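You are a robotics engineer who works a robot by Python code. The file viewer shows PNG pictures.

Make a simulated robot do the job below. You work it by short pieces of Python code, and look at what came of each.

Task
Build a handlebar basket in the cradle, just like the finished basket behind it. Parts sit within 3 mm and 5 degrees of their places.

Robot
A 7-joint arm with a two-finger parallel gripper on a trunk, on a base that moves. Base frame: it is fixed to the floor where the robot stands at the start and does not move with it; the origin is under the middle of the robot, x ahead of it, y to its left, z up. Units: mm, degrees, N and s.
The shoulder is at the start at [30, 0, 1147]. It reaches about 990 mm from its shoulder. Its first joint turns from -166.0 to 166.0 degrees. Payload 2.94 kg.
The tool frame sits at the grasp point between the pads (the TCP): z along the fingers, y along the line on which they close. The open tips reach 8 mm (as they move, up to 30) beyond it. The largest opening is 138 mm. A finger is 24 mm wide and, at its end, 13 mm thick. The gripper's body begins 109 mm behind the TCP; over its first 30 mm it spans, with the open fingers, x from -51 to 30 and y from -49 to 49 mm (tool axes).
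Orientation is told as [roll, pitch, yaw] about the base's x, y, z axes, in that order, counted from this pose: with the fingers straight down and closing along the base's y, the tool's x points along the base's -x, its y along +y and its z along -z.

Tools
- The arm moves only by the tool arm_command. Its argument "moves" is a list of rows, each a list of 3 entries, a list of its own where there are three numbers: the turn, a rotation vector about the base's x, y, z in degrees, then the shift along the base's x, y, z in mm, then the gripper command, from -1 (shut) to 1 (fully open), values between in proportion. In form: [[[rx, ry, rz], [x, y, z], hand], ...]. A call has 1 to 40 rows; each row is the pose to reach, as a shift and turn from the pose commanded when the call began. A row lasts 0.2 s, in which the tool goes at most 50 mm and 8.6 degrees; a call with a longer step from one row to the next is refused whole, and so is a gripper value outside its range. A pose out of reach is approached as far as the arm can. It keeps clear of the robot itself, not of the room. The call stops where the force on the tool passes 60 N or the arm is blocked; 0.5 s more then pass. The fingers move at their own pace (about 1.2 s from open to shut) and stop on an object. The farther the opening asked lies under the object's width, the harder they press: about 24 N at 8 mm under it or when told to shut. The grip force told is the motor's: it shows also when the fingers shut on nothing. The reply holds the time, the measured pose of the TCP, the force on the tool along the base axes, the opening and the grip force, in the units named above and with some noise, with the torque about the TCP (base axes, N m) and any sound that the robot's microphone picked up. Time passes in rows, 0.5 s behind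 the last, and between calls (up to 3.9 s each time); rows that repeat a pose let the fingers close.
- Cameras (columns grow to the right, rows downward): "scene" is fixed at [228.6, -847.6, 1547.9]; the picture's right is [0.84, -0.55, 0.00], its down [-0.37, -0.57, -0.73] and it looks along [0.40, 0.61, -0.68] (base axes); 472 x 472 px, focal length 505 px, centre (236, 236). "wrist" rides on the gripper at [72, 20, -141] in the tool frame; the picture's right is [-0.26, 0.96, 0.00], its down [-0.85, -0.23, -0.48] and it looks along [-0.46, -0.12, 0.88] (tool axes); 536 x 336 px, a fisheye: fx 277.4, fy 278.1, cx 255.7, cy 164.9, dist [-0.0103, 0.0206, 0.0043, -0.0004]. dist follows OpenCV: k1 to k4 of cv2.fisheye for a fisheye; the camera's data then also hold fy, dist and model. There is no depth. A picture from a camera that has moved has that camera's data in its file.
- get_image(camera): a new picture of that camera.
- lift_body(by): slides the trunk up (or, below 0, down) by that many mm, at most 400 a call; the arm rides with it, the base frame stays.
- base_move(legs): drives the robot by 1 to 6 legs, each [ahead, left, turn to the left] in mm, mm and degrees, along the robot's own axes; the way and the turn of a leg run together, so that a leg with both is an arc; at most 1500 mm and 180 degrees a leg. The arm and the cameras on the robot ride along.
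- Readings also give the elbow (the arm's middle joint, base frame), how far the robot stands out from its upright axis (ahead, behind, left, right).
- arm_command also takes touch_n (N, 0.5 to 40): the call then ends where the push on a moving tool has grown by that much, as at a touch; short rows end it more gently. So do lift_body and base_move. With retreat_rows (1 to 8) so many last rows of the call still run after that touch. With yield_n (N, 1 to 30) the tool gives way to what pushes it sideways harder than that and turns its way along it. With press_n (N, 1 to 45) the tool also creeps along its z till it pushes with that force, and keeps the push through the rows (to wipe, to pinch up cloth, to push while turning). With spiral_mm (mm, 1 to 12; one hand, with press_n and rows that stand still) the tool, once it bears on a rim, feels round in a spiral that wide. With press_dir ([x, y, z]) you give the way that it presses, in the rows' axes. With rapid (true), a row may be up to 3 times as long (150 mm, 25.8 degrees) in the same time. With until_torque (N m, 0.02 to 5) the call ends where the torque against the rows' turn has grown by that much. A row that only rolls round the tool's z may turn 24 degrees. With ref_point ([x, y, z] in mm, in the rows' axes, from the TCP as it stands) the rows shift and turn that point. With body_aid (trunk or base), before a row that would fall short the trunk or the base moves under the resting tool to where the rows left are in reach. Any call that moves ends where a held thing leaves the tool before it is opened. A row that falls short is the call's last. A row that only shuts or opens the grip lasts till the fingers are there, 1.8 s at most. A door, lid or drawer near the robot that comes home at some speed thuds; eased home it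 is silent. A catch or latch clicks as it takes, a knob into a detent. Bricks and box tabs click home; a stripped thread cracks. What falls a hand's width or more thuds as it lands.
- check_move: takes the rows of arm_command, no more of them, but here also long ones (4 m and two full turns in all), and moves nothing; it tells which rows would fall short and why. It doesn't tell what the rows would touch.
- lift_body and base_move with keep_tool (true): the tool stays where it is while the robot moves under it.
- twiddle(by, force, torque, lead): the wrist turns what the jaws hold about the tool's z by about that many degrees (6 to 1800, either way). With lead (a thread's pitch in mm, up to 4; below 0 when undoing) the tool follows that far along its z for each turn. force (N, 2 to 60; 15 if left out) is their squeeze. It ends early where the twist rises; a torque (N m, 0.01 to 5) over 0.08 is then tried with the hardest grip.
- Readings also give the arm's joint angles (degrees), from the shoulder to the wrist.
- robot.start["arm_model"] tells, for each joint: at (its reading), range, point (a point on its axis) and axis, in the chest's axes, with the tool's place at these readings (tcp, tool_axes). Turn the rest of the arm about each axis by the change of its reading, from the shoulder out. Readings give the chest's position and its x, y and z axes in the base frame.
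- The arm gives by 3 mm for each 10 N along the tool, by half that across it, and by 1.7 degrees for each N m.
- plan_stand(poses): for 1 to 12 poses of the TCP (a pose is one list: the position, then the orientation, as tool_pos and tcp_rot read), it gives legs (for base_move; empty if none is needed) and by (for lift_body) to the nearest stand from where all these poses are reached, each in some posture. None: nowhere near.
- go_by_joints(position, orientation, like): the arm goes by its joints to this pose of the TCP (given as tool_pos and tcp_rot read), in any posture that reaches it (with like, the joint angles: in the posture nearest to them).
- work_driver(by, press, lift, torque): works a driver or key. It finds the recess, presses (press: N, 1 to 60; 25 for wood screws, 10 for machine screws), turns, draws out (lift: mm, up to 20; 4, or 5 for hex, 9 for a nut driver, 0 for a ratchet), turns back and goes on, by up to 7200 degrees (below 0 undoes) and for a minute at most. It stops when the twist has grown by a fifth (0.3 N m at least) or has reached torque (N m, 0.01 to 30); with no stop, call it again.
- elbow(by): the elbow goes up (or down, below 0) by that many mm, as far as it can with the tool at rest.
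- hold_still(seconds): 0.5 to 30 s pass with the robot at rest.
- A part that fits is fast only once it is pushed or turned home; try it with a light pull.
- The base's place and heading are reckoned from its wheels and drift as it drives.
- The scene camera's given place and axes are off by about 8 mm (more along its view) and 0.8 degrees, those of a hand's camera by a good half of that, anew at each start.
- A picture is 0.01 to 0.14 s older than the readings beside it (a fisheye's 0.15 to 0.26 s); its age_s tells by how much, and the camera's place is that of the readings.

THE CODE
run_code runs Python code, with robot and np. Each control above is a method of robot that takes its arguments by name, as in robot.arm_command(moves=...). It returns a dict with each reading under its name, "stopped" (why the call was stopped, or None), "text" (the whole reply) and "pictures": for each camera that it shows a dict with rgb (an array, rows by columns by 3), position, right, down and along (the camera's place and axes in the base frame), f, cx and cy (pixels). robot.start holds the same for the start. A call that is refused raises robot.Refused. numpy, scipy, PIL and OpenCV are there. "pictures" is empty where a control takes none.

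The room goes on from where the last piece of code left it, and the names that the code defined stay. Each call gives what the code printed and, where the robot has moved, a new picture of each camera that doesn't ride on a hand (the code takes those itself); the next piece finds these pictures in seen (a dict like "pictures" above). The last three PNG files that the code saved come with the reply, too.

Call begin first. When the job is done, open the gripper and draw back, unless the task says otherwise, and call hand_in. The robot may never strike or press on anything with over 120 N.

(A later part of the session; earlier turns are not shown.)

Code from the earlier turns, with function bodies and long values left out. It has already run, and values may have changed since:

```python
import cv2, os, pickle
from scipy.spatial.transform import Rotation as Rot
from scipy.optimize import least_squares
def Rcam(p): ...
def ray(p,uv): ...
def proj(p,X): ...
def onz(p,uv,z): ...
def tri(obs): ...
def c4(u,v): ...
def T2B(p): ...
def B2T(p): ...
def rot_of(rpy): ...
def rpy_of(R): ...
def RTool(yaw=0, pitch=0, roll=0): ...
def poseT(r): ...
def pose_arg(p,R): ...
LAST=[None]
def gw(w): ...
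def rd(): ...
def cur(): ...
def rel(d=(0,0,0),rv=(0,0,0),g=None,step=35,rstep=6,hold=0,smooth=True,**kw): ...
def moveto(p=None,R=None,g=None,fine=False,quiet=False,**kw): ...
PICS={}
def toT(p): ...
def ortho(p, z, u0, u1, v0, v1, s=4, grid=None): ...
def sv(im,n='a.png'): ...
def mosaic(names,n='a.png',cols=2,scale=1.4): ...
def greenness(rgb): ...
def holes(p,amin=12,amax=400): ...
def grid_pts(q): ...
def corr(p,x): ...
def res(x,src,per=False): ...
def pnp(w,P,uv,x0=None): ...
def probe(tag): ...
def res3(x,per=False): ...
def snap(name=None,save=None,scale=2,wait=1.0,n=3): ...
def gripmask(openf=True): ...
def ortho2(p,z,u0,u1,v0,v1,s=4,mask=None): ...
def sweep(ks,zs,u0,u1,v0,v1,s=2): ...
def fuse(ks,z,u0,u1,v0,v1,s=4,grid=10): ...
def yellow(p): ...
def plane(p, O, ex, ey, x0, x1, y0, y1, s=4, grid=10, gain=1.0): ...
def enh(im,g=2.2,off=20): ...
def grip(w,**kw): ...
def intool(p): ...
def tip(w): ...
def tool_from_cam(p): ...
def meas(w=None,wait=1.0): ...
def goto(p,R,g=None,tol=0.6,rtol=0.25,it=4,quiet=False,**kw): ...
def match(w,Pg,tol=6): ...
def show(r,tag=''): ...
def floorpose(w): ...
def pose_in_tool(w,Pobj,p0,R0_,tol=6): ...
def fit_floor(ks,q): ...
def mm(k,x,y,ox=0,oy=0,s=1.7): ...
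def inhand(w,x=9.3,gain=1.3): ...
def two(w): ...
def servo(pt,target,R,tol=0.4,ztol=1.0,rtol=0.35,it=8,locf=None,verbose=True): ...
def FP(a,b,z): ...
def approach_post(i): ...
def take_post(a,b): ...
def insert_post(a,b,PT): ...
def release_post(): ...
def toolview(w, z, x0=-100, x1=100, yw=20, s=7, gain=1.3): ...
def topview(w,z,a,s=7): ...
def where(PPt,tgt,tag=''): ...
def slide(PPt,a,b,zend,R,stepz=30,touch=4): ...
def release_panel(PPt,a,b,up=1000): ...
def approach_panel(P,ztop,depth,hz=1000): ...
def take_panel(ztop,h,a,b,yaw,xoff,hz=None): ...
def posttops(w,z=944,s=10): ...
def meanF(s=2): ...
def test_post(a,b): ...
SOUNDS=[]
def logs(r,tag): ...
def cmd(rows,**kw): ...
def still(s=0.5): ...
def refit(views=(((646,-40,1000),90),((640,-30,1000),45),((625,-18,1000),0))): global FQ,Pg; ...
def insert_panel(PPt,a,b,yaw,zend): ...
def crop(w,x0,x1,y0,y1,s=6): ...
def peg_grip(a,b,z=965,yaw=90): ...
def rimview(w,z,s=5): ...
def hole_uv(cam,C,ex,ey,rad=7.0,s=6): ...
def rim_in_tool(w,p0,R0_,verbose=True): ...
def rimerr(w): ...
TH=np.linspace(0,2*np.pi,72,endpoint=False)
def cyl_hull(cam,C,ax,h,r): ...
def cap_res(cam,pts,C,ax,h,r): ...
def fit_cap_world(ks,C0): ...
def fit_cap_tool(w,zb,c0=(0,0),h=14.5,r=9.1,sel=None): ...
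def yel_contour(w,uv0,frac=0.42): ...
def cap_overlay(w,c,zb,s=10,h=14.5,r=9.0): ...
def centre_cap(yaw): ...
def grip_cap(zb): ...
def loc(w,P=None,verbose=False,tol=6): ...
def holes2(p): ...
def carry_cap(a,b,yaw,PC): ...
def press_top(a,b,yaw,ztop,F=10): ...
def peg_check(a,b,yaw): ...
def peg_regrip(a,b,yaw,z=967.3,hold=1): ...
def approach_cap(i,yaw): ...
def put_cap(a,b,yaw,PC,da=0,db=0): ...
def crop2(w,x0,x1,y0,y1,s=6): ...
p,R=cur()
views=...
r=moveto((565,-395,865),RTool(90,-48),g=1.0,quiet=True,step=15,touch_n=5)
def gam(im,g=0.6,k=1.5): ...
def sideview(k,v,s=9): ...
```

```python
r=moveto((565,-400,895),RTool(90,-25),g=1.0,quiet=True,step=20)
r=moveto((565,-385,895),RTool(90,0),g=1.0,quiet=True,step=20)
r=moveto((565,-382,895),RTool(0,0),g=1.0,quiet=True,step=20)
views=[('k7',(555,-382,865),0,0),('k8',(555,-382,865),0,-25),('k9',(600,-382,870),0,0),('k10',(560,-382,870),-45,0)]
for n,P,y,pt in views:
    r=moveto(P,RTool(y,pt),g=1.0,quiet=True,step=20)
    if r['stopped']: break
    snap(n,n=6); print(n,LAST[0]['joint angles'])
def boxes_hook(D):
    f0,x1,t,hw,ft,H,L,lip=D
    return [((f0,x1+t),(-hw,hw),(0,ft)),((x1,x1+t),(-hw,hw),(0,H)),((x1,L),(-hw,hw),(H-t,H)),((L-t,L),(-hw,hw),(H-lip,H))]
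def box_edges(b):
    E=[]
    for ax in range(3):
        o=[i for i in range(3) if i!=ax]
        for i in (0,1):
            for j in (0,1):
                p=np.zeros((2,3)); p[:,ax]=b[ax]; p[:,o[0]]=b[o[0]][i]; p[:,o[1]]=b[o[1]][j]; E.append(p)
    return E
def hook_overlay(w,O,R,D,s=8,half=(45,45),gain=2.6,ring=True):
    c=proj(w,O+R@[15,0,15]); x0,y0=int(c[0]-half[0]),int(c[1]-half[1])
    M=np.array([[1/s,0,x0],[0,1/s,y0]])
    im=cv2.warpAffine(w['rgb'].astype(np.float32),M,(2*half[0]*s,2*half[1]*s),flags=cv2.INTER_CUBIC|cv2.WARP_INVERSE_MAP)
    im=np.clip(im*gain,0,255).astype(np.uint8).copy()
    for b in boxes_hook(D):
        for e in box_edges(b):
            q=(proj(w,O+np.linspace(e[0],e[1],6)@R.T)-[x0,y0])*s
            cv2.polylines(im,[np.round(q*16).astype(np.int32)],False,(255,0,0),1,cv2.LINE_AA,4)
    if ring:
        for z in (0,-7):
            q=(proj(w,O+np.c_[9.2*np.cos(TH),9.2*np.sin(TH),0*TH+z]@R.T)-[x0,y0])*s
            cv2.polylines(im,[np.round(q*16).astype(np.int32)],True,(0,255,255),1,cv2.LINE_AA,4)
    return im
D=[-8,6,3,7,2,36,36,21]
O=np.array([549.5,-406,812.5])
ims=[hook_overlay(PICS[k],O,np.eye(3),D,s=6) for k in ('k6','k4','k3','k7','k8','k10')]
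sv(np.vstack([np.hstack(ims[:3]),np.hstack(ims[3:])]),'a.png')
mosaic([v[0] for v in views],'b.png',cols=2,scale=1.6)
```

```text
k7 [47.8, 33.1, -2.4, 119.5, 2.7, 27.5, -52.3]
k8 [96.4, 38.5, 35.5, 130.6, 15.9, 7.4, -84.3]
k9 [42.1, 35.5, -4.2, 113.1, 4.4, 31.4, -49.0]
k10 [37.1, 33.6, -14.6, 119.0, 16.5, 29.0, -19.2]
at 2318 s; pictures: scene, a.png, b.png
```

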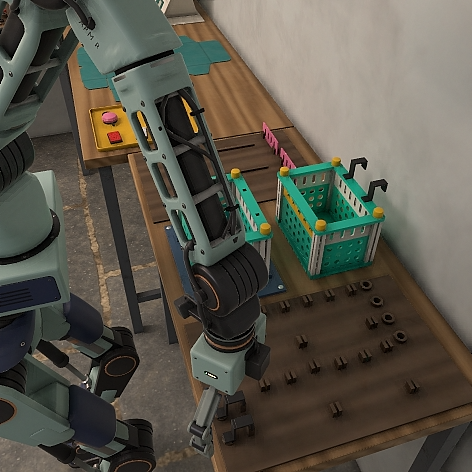

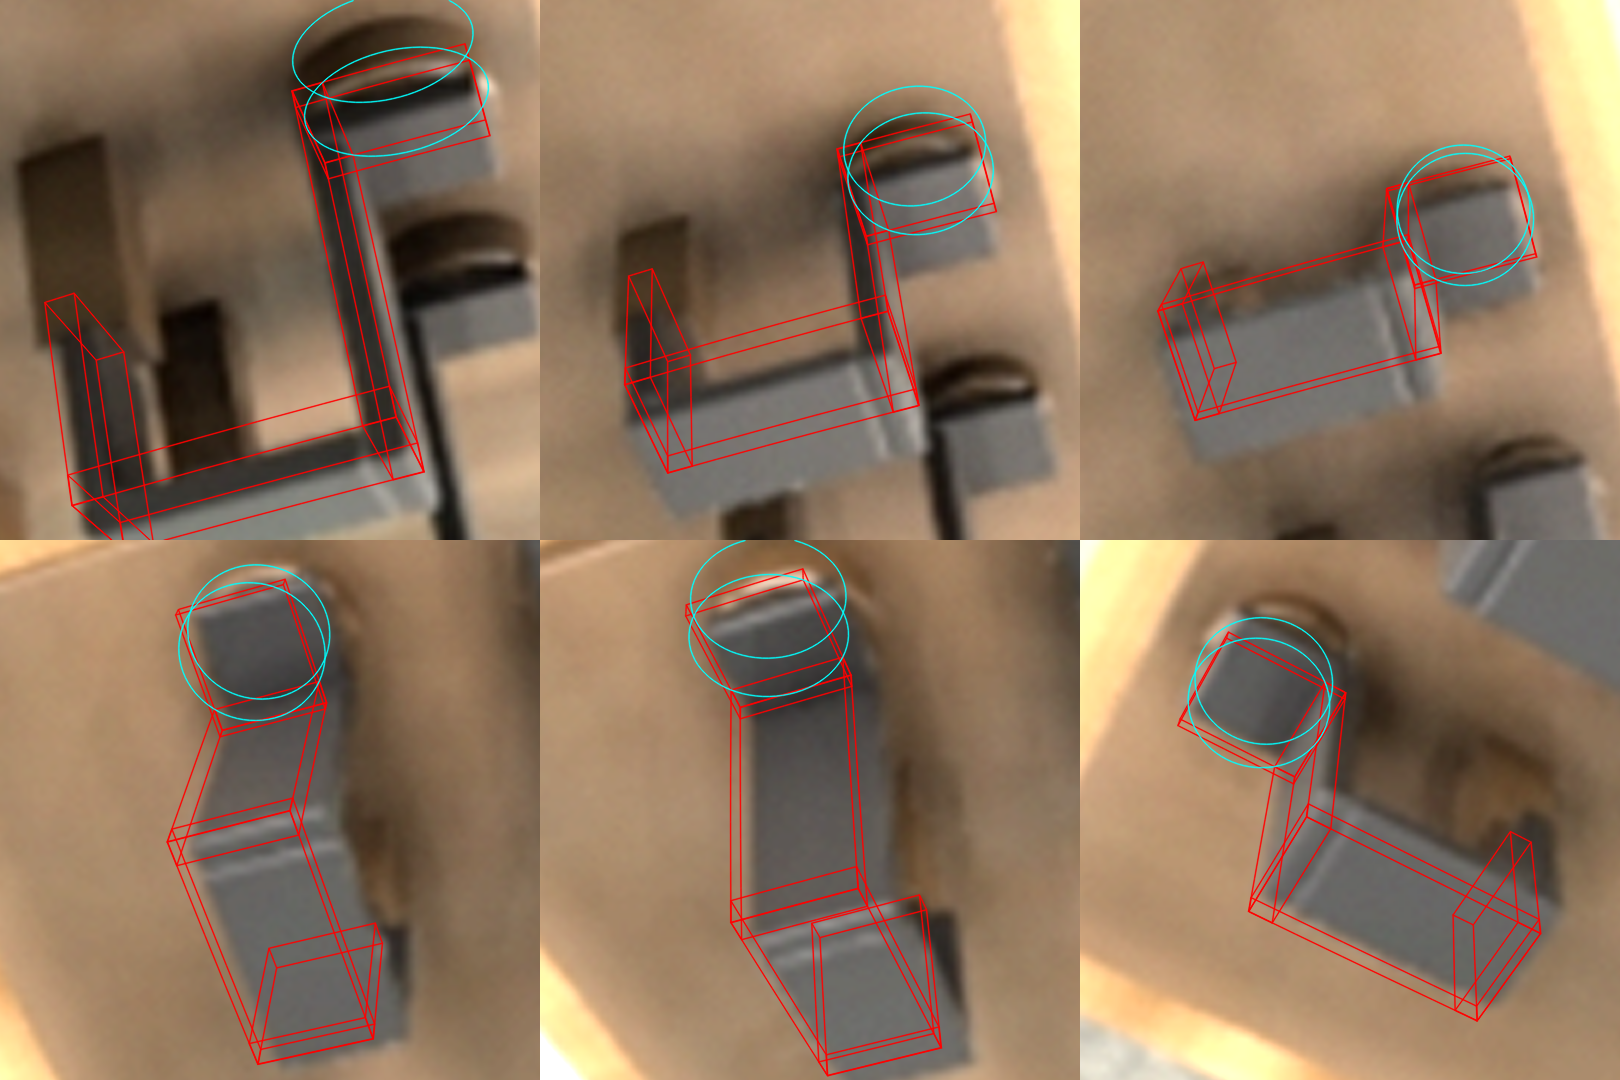

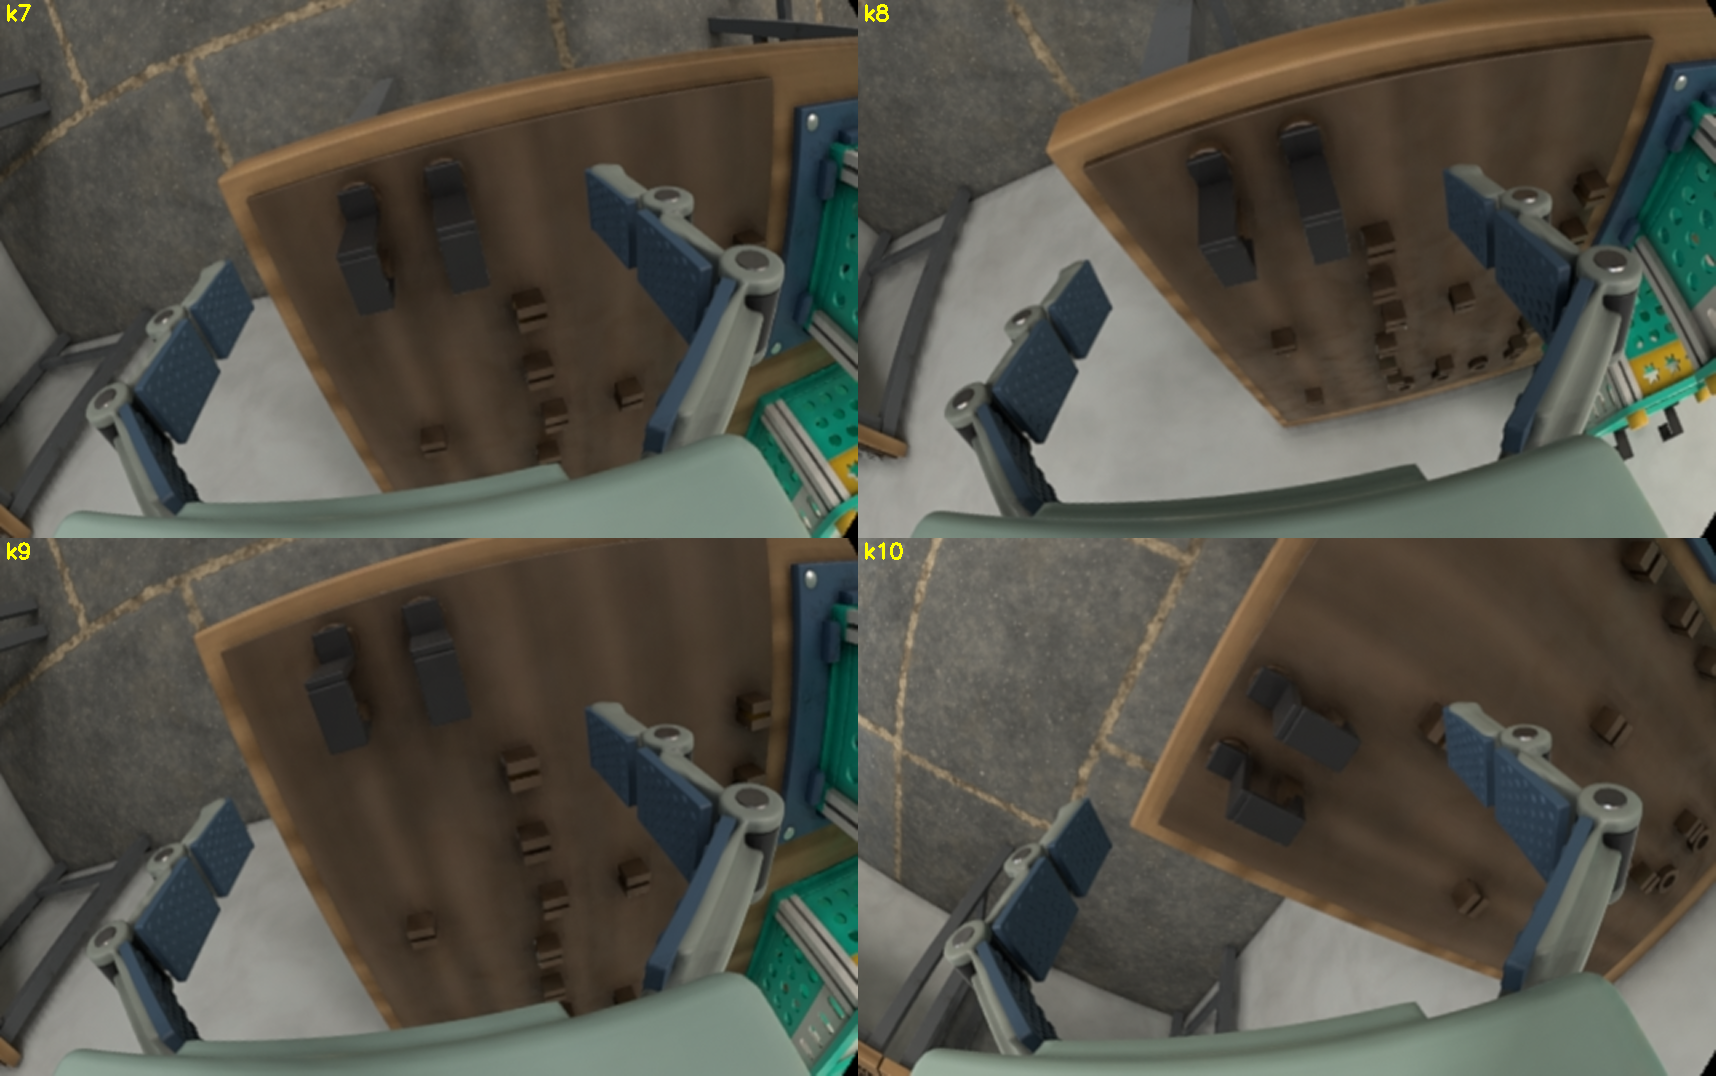

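```python
from scipy import ndimage as ndi
def hook_prof(D):
    f0,x1,t,hw,ft,H,L,lip=D
    return np.array([(f0,0),(x1+t,0),(x1+t,H-t),(L-t,H-t),(L-t,H-lip),(L,H-lip),(L,H),(x1,H),(x1,ft),(f0,ft)])
def hook_edges(D):
    P=hook_prof(D); hw=D[3]; E=[]
    for i in range(len(P)):
        a,b=P[i],P[(i+1)%len(P)]
        for s in (-1,1): E.append([[a[0],s*hw,a[1]],[b[0],s*hw,b[1]]])
        E.append([[a[0],-hw,a[1]],[a[0],hw,a[1]]])
    return np.array(E)
D0=np.array([-8,6,3,7,2,36,36,20.])
_E=hook_edges(D0); SI=[];ST=[]
for i,e in enumerate(_E):
    Ln=np.linalg.norm(e[1]-e[0])
    if Ln<5: continue
    for t in np.arange(1.8,Ln-1.7,1.5)/Ln: SI.append(i); ST.append(t)
SI=np.array(SI); ST=np.array(ST)
def hook_pts(D):
    E=hook_edges(D); return E[SI,0]+(E[SI,1]-E[SI,0])*ST[:,None], (E[SI,1]-E[SI,0])/np.linalg.norm(E[SI,1]-E[SI,0],axis=1)[:,None]
def hit(c,X,boxes,eps=0.05):
    d=X-c; out=np.zeros(len(X),bool)
    for b in boxes:
        b=np.array(b,float); lo=b[:,0]+eps; hi=b[:,1]-eps
        with np.errstate(all='ignore'):
            t0=(lo-c)/d; t1=(hi-c)/d
        tn=np.minimum(t0,t1).max(1); tf=np.maximum(t0,t1).min(1)
        out|=(tn<tf)&(tn<1)&(tf>0)
    return out
def hook_obs(w,O,R,D,rng=2.0,extra=(),sil=True):
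    X,T=hook_pts(D); c=(w['position']-O)@R; B=boxes_hook(D)
    vis=~hit(c,X,B+list(extra))
    uv=proj(w,O+X@R.T); tv=proj(w,O+(X+T*0.5)@R.T)-uv; ln=np.linalg.norm(tv,axis=1); tv/=ln[:,None]; n=np.c_[-tv[:,1],tv[:,0]]
    vis&=ln>0.3
    # silhouette test
    d=X-c; side=np.cross(d,T); side/=np.linalg.norm(side,axis=1)[:,None]
    h1=hit(c,c+(X+side*0.4-c)*2,B,0); h2=hit(c,c+(X-side*0.4-c)*2,B,0)
    if sil: vis&=(h1!=h2)
    ss=np.arange(-rng,rng+0.01,0.1); im=np.sqrt(w['rgb'].astype(float)); out=[]
    G_=[[ndi.spline_filter(ndi.gaussian_filter(im[...,k],0.7,order=o)) for o in ((0,1),(1,0))] for k in range(3)] if 'G' not in w else w['G']; w['G']=G_
    idx=np.where(vis)[0]
    q=uv[idx,None]+ss[None,:,None]*n[idx,None]
    g=np.array([ndi.map_coordinates(G_[k][0],[q[...,1],q[...,0]],prefilter=False)*n[idx,0,None]+ndi.map_coordinates(G_[k][1],[q[...,1],q[...,0]],prefilter=False)*n[idx,1,None] for k in range(3)])
    m=np.sqrt((g**2).sum(0)+3*(g[0]-g[2])**2); j=m.argmax(1); ok=(j>0)&(j<len(ss)-1)&(m.max(1)>0.2)
    return idx[ok],q[np.arange(len(idx)),j][ok],n[idx][ok]
def hook_draw(w,O,R,D,s=6,half=(45,45),gain=2.6,obs=None,ring=None,cen=(15,0,15)):
    c=proj(w,O+R@cen); x0,y0=int(c[0]-half[0]),int(c[1]-half[1])
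    im=cv2.warpAffine(w['rgb'].astype(np.float32),np.array([[1/s,0,x0],[0,1/s,y0]]),(2*half[0]*s,2*half[1]*s),flags=cv2.INTER_CUBIC|cv2.WARP_INVERSE_MAP)
    im=np.clip(im*gain,0,255).astype(np.uint8).copy(); cc=(w['position']-O)@R
    for e in hook_edges(D):
        X=np.linspace(e[0],e[1],int(np.linalg.norm(e[1]-e[0])*1.2)+2); X=X[~hit(cc,X,boxes_hook(D))]
        for q in (proj(w,O+X@R.T)-[x0,y0])*s: cv2.circle(im,tuple(np.round(q).astype(int)),1,(255,0,0),-1)
    if ring:
        for z in ring[2:]:
            for q in (proj(w,O+np.c_[ring[1]+ring[0]*np.cos(TH),ring[0]*np.sin(TH),0*TH+z]@R.T)-[x0,y0])*s: cv2.circle(im,tuple(np.round(q).astype(int)),1,(0,255,255),-1)
    if obs is not None:
        for q in (obs[1]-[x0,y0])*s: cv2.circle(im,tuple(np.round(q).astype(int)),1,(0,255,0),-1)
    return im
KS=['k0','k1','k2','k3','k4','k5','k6','k7','k8','k9','k10','hk_a']
x=np.r_[549.7,-402.5,812.3,0,0,0, 549.7,-362.5,812.3,0,0,0, D0[1:], np.zeros(3*len(KS))]
def unpack(x,h,k):
    p=x[6*h:6*h+6]; return p[:3]+x[19+3*k:22+3*k],Rot.from_rotvec(p[3:],degrees=True).as_matrix(),np.r_[-8,x[12:19]]
for rng in (3,2,1.5,1.2):
    OB={}
    for k,n in enumerate(KS):
        for h in (0,1):
            if h==1 and n in ('k4','k5','k6','hk_a'): continue
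            OB[h,k]=hook_obs(PICS[n],*unpack(x,h,k),rng)
    def f(x):
        r=[x[19:]/0.5*0.3,(x[12:19]-D0[1:])*0.1]; X=hook_pts(np.r_[-8,x[12:19]])[0]
        for (h,k),(i,q,n) in OB.items():
            O,R,D=unpack(x,h,k); r.append(((proj(PICS[KS[k]],O+X[i]@R.T)-q)*n).sum(1))
        return np.concatenate(r)
    s=least_squares(f,x,loss='cauchy',f_scale=0.3); x=s.x
    print(rng,x[:6],x[6:12],x[12:19],np.median(np.abs(s.fun)))
print(x[19:].reshape(-1,3)); XH=x.copy()
ims=[hook_draw(PICS[n],*unpack(x,0,KS.index(n)),ring=(9.2,0,0,-6)) for n in ('k6','k4','k3','k7','k8','k10')]
sv(np.vstack([np.hstack(ims[:3]),np.hstack(ims[3:])]),'a.png')
```

```text
3 [ 550.61 -402.61  816.24    0.11   -0.25    0.36] [ 550.54 -361.7   816.04   -0.     -0.57    0.17] [ 5.43  3.58  7.81  0.25 34.09 35.91 19.78] 0.21895589376678767
2 [ 550.24 -402.58  816.67   -0.12   -0.11    0.49] [ 550.11 -361.69  816.58   -0.2    -0.13    0.03] [ 5.31  3.41  7.82  0.05 33.97 35.7  21.62] 0.20747413657764086
1.5 [ 550.25 -402.63  816.64   -0.15   -0.12    0.5 ] [ 550.07 -361.73  816.63   -0.23   -0.15    0.04] [ 5.26  3.42  7.83  0.03 33.93 35.67 21.46] 0.2036380737678079
1.2 [ 550.25 -402.63  816.62   -0.1    -0.1     0.55] [ 550.06 -361.73  816.62   -0.21   -0.15    0.05] [ 5.26  3.39  7.82  0.04 33.93 35.66 21.59] 0.2003188091360253
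[[ 1.12 -0.29  0.35]
 [-0.73 -1.07  0.64]
 [-0.37 -0.19  0.08]
 [ 0.93  1.04 -1.75]
 [ 0.57  0.14  1.58]
 [-0.19 -0.06 -0.7 ]
 [-0.4  -0.01  0.04]
 [-0.    0.1  -0.27]
 [ 1.21 -0.81 -3.95]
 [ 1.01 -0.01  0.94]
 [-0.19  0.38 -0.8 ]
 [ 0.04  0.84 -3.15]]
at 2318 s; pictures: a.png
```

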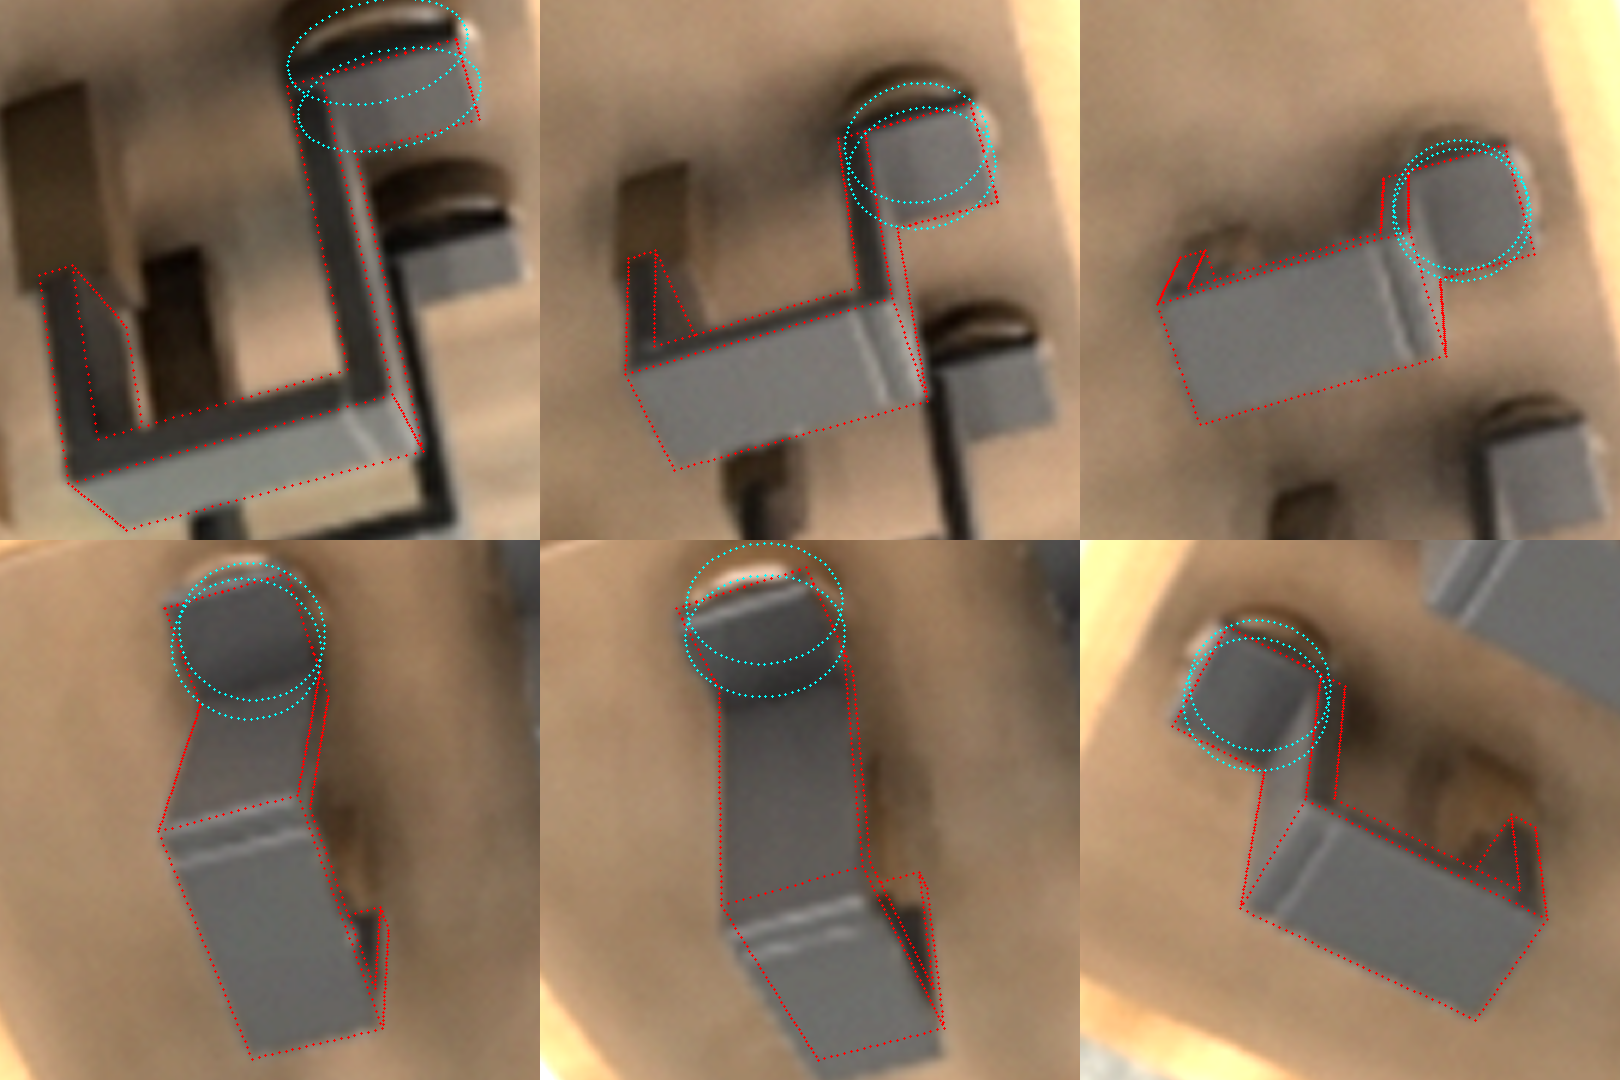

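```python
D0=np.array([-8,5.2,3.2,7.9,3,36.5,35.7,21.])
x=np.r_[550.2,-402.6,813.3,0,0,0.3, 550.1,-361.7,813.3,0,0,0, D0[1:], np.zeros(3*len(KS))]
for rng in (2,1.5,1.2,1.0):
    OB={}
    for k,n in enumerate(KS):
        for h in (0,1):
            if h==1 and n in ('k4','k5','k6','hk_a'): continue
            OB[h,k]=hook_obs(PICS[n],*unpack(x,h,k),rng)
    def f(x):
        r=[]; X=hook_pts(np.r_[-8,x[12:19]])[0]
        for (h,k),(i,q,n) in OB.items():
            O,R,D=unpack(x,h,k); r.append(((proj(PICS[KS[k]],O+X[i]@R.T)-q)*n).sum(1))
        r=np.concatenate(r); r=np.sign(r)*0.3*np.sqrt(np.log1p((r/0.3)**2))
        return np.r_[r,x[19:]*0.6,(x[12:19]-D0[1:])*np.array([.3,.3,.3,5,.3,.3,.3])]
    s=least_squares(f,x); x=s.x
    print(rng,x[:6],x[6:12],x[12:19],np.median(np.abs(s.fun)))
print(x[19:].reshape(-1,3)); XH=x.copy()
ims=[hook_draw(PICS[n],*unpack(x,0,KS.index(n)),ring=(9.2,-0.5,0,-6)) for n in ('k6','k4','k3','k7','k8','k10')]
sv(np.vstack([np.hstack(ims[:3]),np.hstack(ims[3:])]),'a.png')
ims=[hook_draw(PICS[n],*unpack(x,h,KS.index(n)),ring=(9.2,-0.5,0,-6),s=12,half=(22,22),cen=(0,0,0)) for n,h in (('k6',0),('k5',0),('k3',0),('k7',1),('k8',1),('k9',1))]
sv(np.vstack([np.hstack(ims[:3]),np.hstack(ims[3:])]),'b.png')
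```

```text
2 [ 550.56 -402.91  813.78   -0.25   -0.07    0.51] [ 550.48 -362.    813.64   -0.34   -0.27    0.13] [ 5.24  3.46  7.82  3.05 36.73 35.64 21.52] 0.20438516992397593
1.5 [ 550.61 -402.88  813.72   -0.33   -0.03    0.55] [ 550.51 -361.95  813.62   -0.3    -0.33    0.17] [ 5.28  3.46  7.8   3.07 36.98 35.66 21.26] 0.1979391437407816
1.2 [ 550.64 -402.89  813.67   -0.3    -0.06    0.61] [ 550.5  -361.96  813.59   -0.31   -0.31    0.16] [ 5.27  3.44  7.8   3.07 37.01 35.67 21.05] 0.18604149011520157
1.0 [ 550.65 -402.89  813.68   -0.29   -0.03    0.63] [ 550.53 -361.96  813.59   -0.31   -0.29    0.15] [ 5.23  3.47  7.8   3.06 37.03 35.63 20.98] 0.18210668016388923
[[ 0.68 -0.16  0.42]
 [ 0.28 -0.89  0.99]
 [-0.69 -0.07 -0.09]
 [ 0.39  0.43 -0.25]
 [ 0.15  0.59  1.09]
 [-0.7  -0.28 -0.49]
 [-0.81  0.22 -0.07]
 [-0.67  0.3  -0.14]
 [ 0.6  -0.61  0.14]
 [ 0.65  0.08  0.8 ]
 [-0.52  0.42 -1.05]
 [ 0.64 -0.04 -1.34]]
at 2318 s; pictures: a.png, b.png
```

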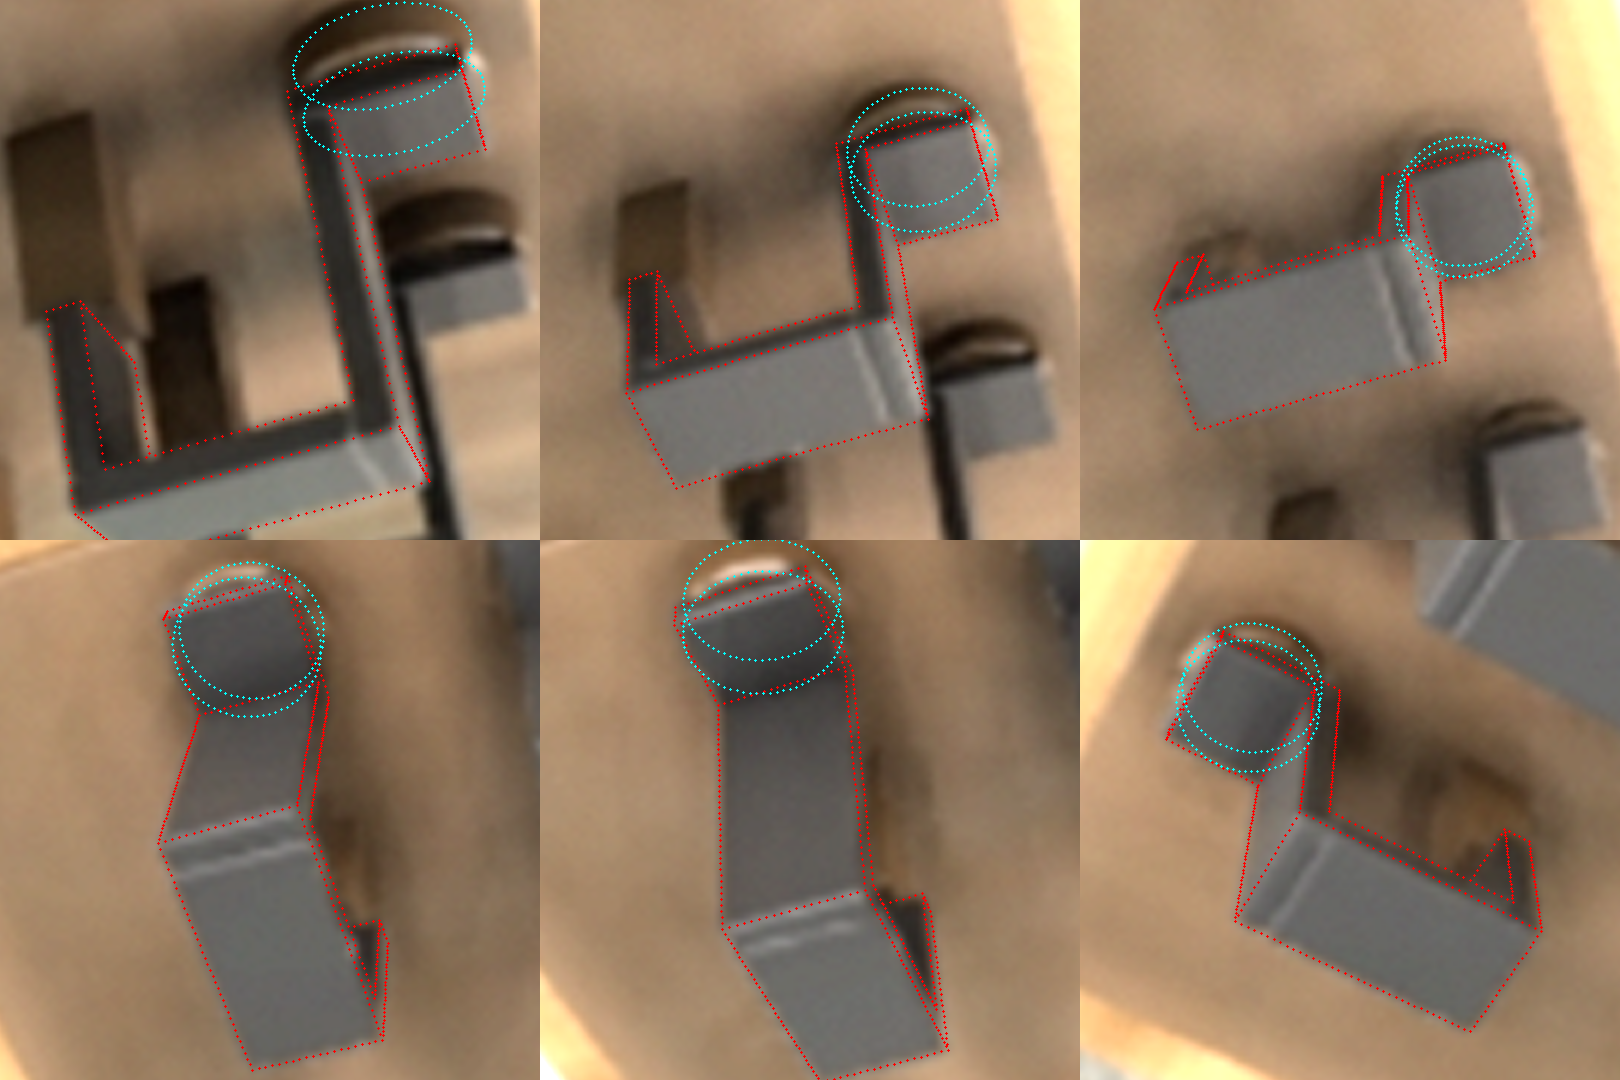

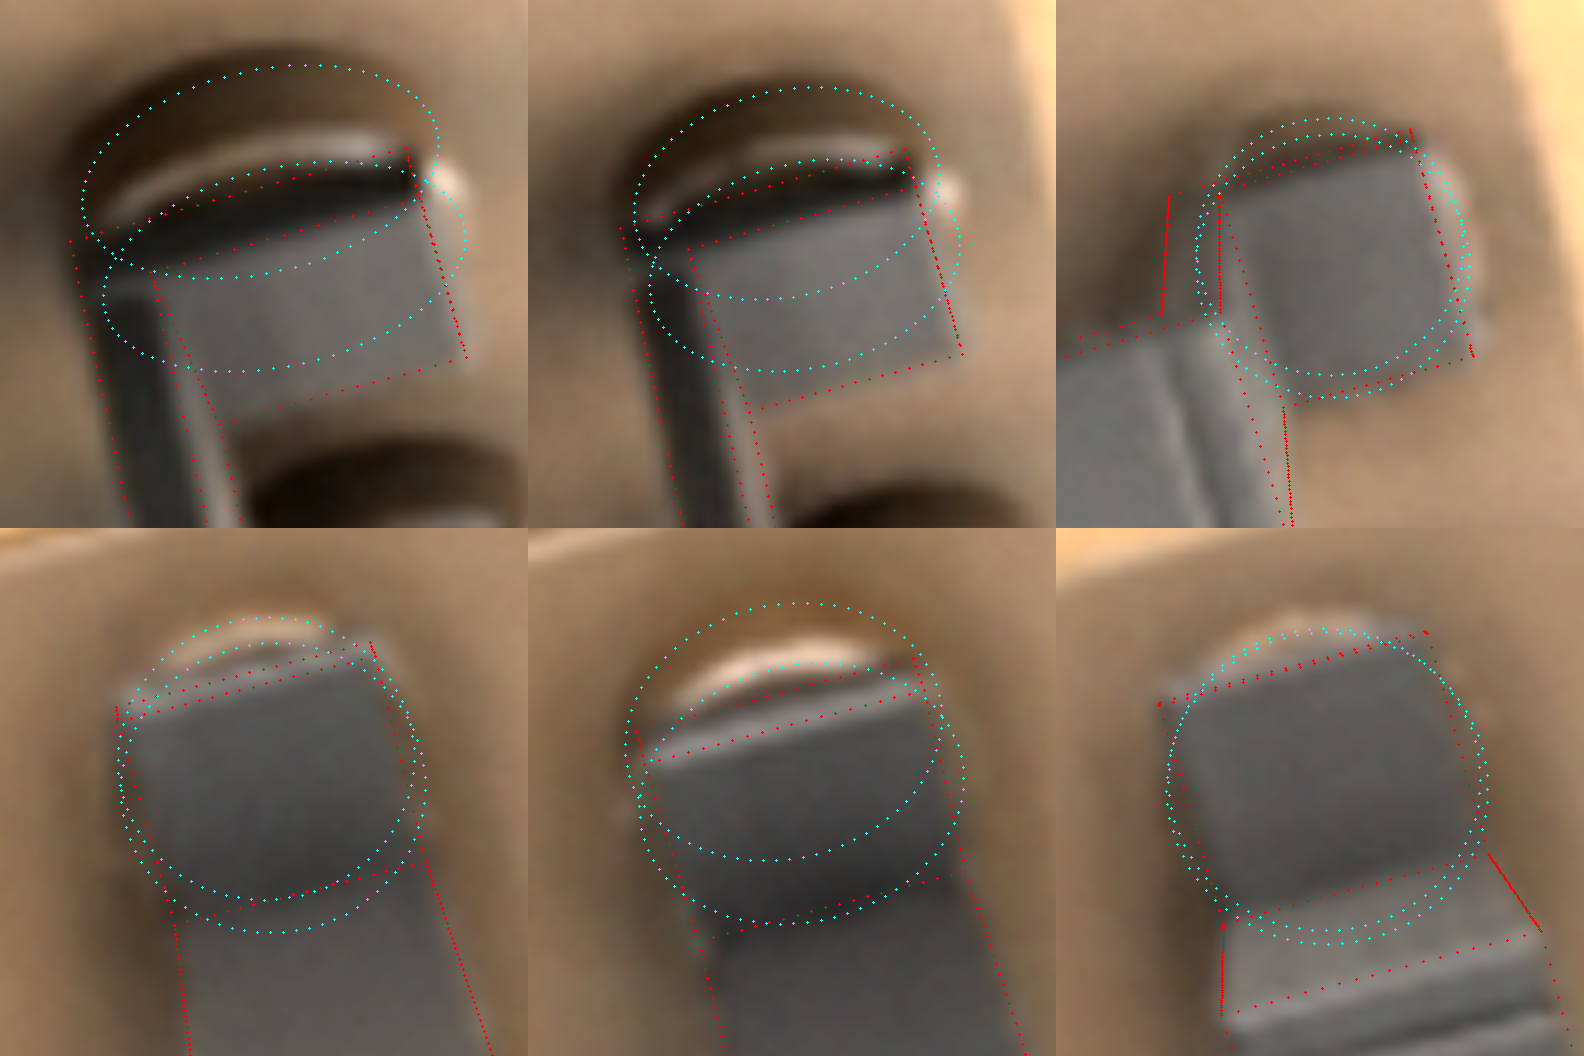

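```python
DH=np.r_[-8,XH[12:19]]; HOOKS=[XH[:3].copy(),XH[6:9].copy()]
RTH=np.diag([-1.,1,-1])
def finger_boxes(wd,O,R):
    # finger boxes in hook frame (approx, assumes near alignment)
    c=(np.array([0,0,tip(wd)])-O)@R
    return [((c[0]-13,c[0]+13),(c[1]+wd/2-0.6,c[1]+wd/2+15),(c[2]-1,c[2]+70)),((c[0]-13,c[0]+13),(c[1]-wd/2-15,c[1]-wd/2+0.6),(c[2]-1,c[2]+70))]
def fit_hook_tool(w,O0,rv0=(0,0,0),sig=(2,2,0.4,0.5,0.5,1.5),rngs=(2.5,1.5,1.0),sil=True):
    q=intool(w); x0=np.r_[O0,rv0].astype(float); x=x0.copy(); X=hook_pts(DH)[0]
    un=lambda x:(x[:3],Rot.from_rotvec(x[3:],degrees=True).as_matrix()@RTH)
    for rng in rngs:
        O,R=un(x); ob=hook_obs(q,O,R,DH,rng,finger_boxes(w['width'],O,R),sil)
        def f(x):
            O,R=un(x); r=((proj(q,O+X[ob[0]]@R.T)-ob[1])*ob[2]).sum(1)
            return np.r_[np.sign(r)*np.sqrt(np.log1p((r/0.3)**2))*0.5,(x-x0)/sig]
        s=least_squares(f,x); x=s.x
    return x,hook_draw(q,*un(x),DH,obs=ob,s=7,half=(50,55)),len(ob[0])
def approach_hook(i,wd=26):
    H=HOOKS[i]; p0,R_=cur()
    if p0[1]>-250:
        moveto((p0[0],p0[1],max(1040,p0[2])),R_,g=gw(wd),quiet=True); moveto((620,-260,1040),RTool(0),quiet=True)
    r=moveto((H[0]+10,H[1],915),RTool(0),quiet=True); grip(wd)
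    r=goto((H[0]+10,H[1],888),RTool(0),step=15,it=2)
    p0,_=cur(); r=rel((0,0,860-p0[2]),step=4,touch_n=3); show(r)
    if r['stopped']: return
    return centre_hook(i)
def centre_hook(i):
    H=HOOKS[i]
    for it in range(8):
        w=snap('hp0'); pm,Rm=meas(w); O0=(H-pm)@Rm
        x,im,n=fit_hook_tool(w,O0,Rot.from_matrix(Rm.T@RTH.T).as_rotvec(degrees=True)); er=Rot.from_matrix(RTool(0.2)@Rm.T).as_rotvec(degrees=True)
        print('hook in tool',x,n,'z',pm[2].round(1),'er',er)
        if abs(x[0]-10)<1.5 and abs(x[1])<0.5 and abs(pm[2]-859)<1.5 and np.abs(er).max()<0.3: break
        r=rel(0.6*(Rm@[x[0]-10,x[1],0]+[0,0,859-pm[2]]),0.6*er)
    sv(im,'a.png'); sv(cv2.resize(w['rgb'],None,fx=2,fy=2,interpolation=cv2.INTER_CUBIC),'b.png')
    return x
moveto((560,-382,915),None,quiet=True)
xh=approach_hook(1)
```

```text
goto [ 560.53 -361.96  888.  ] err [0.48 0.07 0.15] [-0.01 -0.06  0.19] it 2
 t 2329.3 p [ 561.  -363.3  859.1] rpy [ 0.1  0.1 -0.1] F [ 0.3 -0.   0.7] M [-0.01  0.02  0.04] w 26.1 gf 0.1  | 
hook in tool [ 9.88  1.21 46.18  0.04 -0.01 -0.63] 73 z 859.8 er [-0.03 -0.07  0.31]
hook in tool [10.45  0.51 44.68  0.17  0.01  0.43] 78 z 858.3 er [ 0.03 -0.1  -0.16]
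hook in tool [10.43  0.37 44.66  0.19 -0.06 -0.  ] 80 z 858.3 er [ 0.03 -0.1  -0.16]
at 2333 s; pictures: scene, a.png, b.png
```

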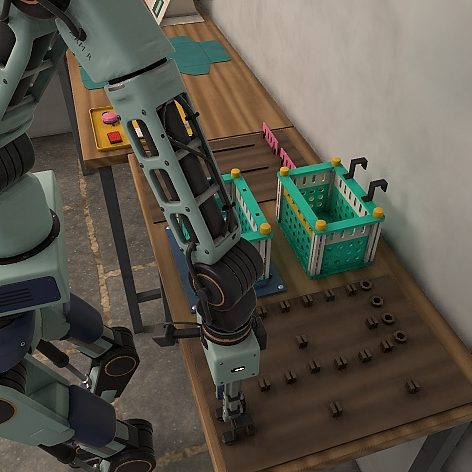

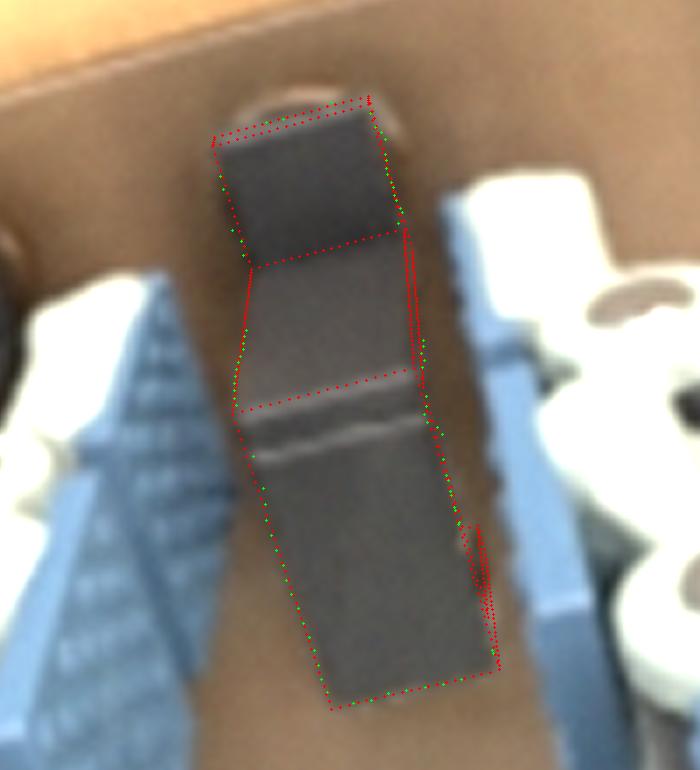

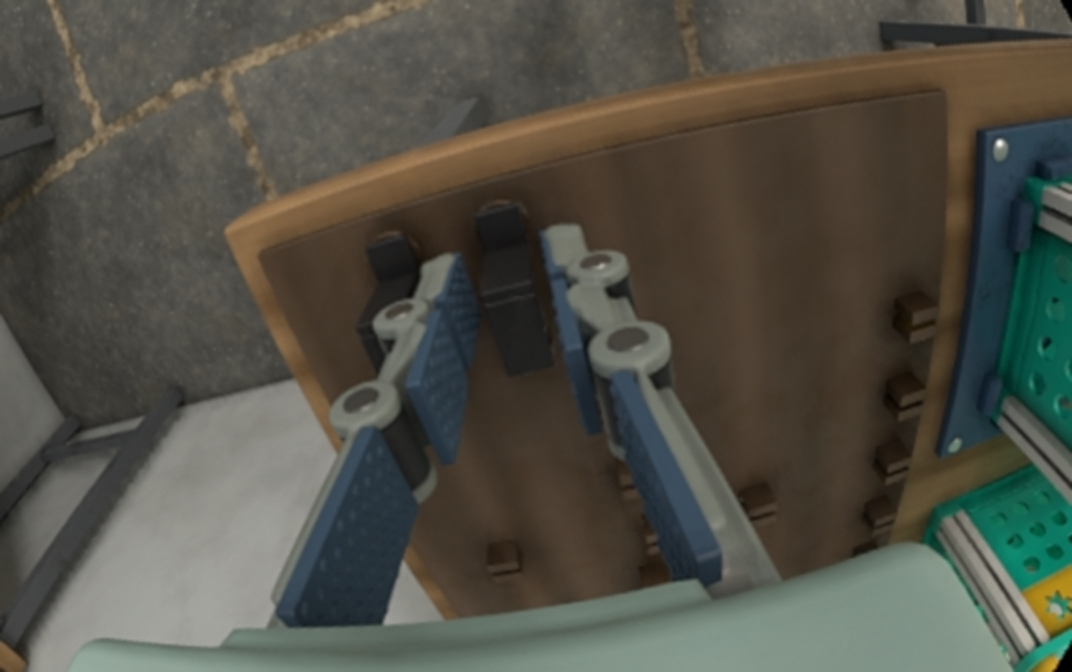

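```python
def grip_hook(xh):
    r=grip(2); r=still(1); show(r); w1=snap('hp1'); x1,im1,n=fit_hook_tool(w1,xh[:3],xh[3:],sig=(2,2,0.2,1,1,1.5)); print('gripped',x1,n)
    r=rel((0,0,14),step=2,touch_n=6); show(r)
    if r['stopped']: return
    r=rel((0,0,40),step=10); show(r)
    w=snap('hp2',n=5); x2,im2,n=fit_hook_tool(w,x1[:3],x1[3:],sig=(2,2,0.2,1,1,1.5)); print('held',x2,n)
    sv(np.hstack([im1,im2]),'a.png'); sv(cv2.resize(w['rgb'],None,fx=2,fy=2,interpolation=cv2.INTER_CUBIC),'b.png')
    return x2
x2=grip_hook(xh)
```

```text
t 2335.1 p [ 561.6 -361.8  857.9] rpy [ 0.  -0.4  0.3] F [ 0.2 -0.6 -0.3] M [-0.04 -0.01  0.01] w 15.6 gf 23.5  | meanF [-0.3 -0.1  0. ]
gripped [10.72  0.11 44.64  0.29  0.18 -0.25] 28
 t 2338.6 p [ 560.7 -362.5  871.5] rpy [ 0.  -0.4  0.3] F [-0.1  0.6  0.8] M [0.   0.03 0.02] w 15.6 gf 23.8  | 
 t 2340.2 p [ 561.4 -360.3  914. ] rpy [ 0.  -0.4  0.3] F [-0.5  0.5 -0.1] M [ 0.02 -0.   -0.02] w 15.6 gf 24.0  | 
held [10.65  0.07 44.65  0.31  0.28 -0.33] 30
at 2341 s; pictures: scene, a.png, b.png
```

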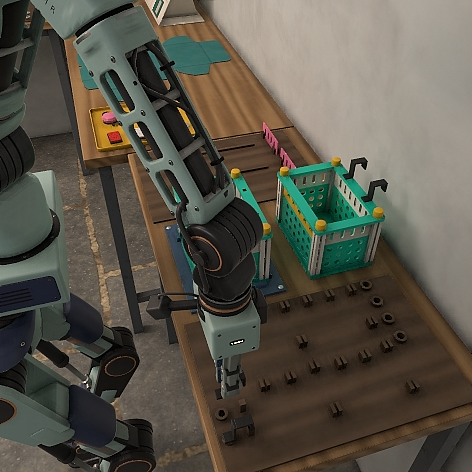

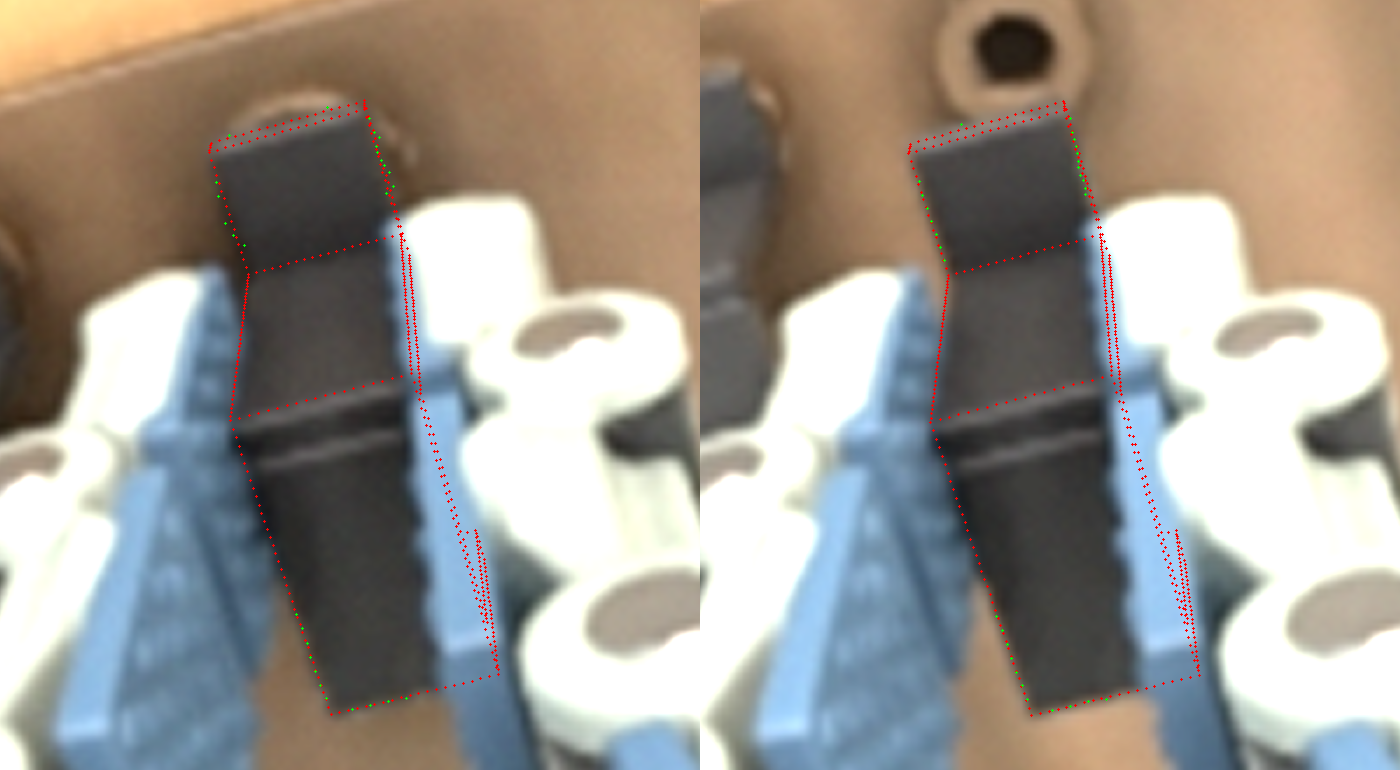

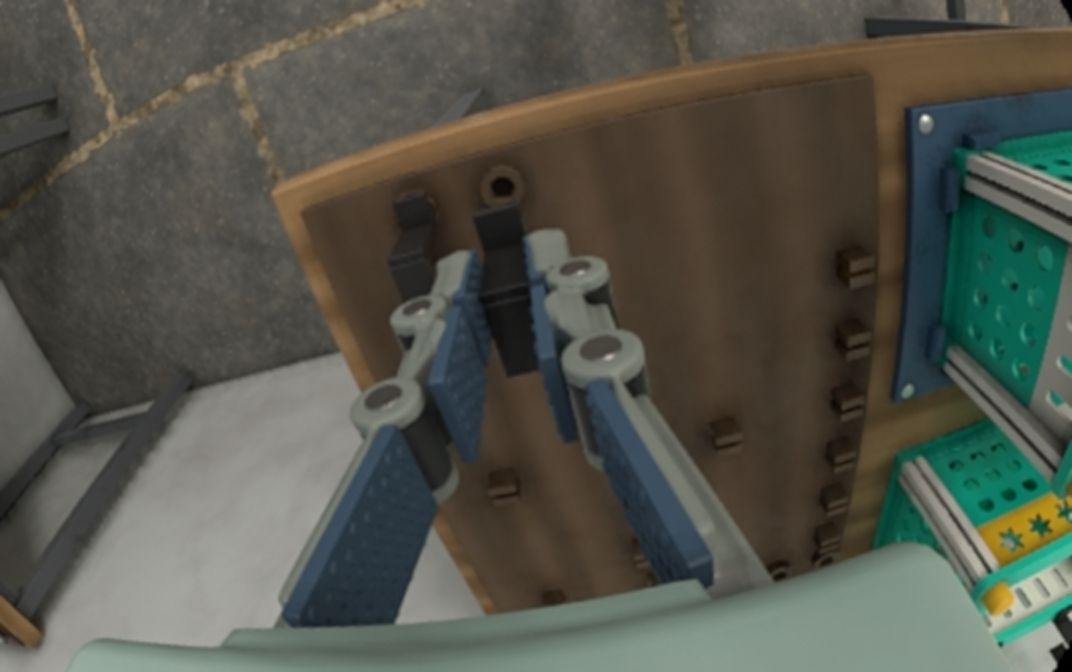

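```python
w=PICS['hp2']
def circ(im,c,r,u1,v1,s,col=(0,255,255)):
    for t in TH: cv2.circle(im,(int(round((v1-c[1]-r*np.sin(t))*s)),int(round((u1-c[0]-r*np.cos(t))*s))),1,col,-1)
ims=[]
def ringfit(w,c0,z,r0,rng=1.5,ths=None):
    ths=TH if ths is None else ths; rr=np.arange(r0-rng,r0+rng,0.05); g=ndi.gaussian_filter(w['rgb'].astype(float).sum(2),0.5)
    X=np.stack([c0[0]+rr[None]*np.cos(ths)[:,None],c0[1]+rr[None]*np.sin(ths)[:,None],np.full((len(ths),len(rr)),z)],-1); uv=proj(w,X)
    v=ndi.map_coordinates(g,[uv[...,1],uv[...,0]]); d=np.abs(np.gradient(v,axis=1)); j=d.argmax(1); P=X[np.arange(len(ths)),j,:2]
    s=least_squares(lambda x:np.linalg.norm(P-x[:2],axis=1)-x[2],[c0[0],c0[1],r0],loss='cauchy',f_scale=0.2); return s.x
c=ringfit(w,(550.5,-362),812,5,2.5); c=ringfit(w,c,812,c[2],1.5); print('inner',c); co=ringfit(w,c,812,10,1.5); print('outer',co)
im=enh(ortho(w,812,535,566,-378,-346,18,5),2.6,0); circ(im,c,c[2],566,-346,18); circ(im,co,co[2],566,-346,18); ims.append(im)
for k,xx in (('hp0',xh),('hp1',x2)):
    q=intool(PICS[k]); R=Rot.from_rotvec(xx[3:],degrees=True).as_matrix()@RTH
    im=plane(q,xx[:3]+R@[0,0,-1.6],-R[:,1],R[:,0],-16,16,-15.5,15.5,18,5,gain=2.6)
    circ(im,(0,0),co[2],15.5,16,18); ims.append(im)
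sv(np.hstack([i[:558,:576] for i in ims]),'a.png')
ims=[hook_draw(PICS[n],*unpack(XH,h,KS.index(n)),ring=(co[2],0,-1.6,-8),s=12,half=(22,22),cen=(0,0,0)) for n,h in (('k6',0),('k5',0),('k3',0),('k7',1),('k8',1),('k9',1))]
sv(np.vstack([np.hstack(ims[:3]),np.hstack(ims[3:])]),'b.png')
# compare with other hook in the same picture
O,R,D=unpack(XH,0,0); O=XH[:3].copy(); X=hook_pts(DH)[0]
for rng in (2,1.2):
    ob=hook_obs(w,O,R,DH,rng); m=X[ob[0],0]<9
    O[:2]=least_squares(lambda y:((proj(w,np.r_[y,O[2]]+X[ob[0][m]]@R.T)-ob[1][m])*ob[2][m]).sum(1),O[:2],loss='cauchy',f_scale=0.3).x
print('hook0 in this picture',O,' => hook1 origin was',O+XH[6:9]-XH[:3],'ring centre',c[:2])
```

```text
inner [ 549.42 -362.24    4.86]
outer [ 549.66 -362.26    9.85]
hook0 in this picture [ 550.78 -403.32  813.68]  => hook1 origin was [ 550.65 -362.39  813.59] ring centre [ 549.42 -362.24]
at 2341 s; pictures: a.png, b.png
```

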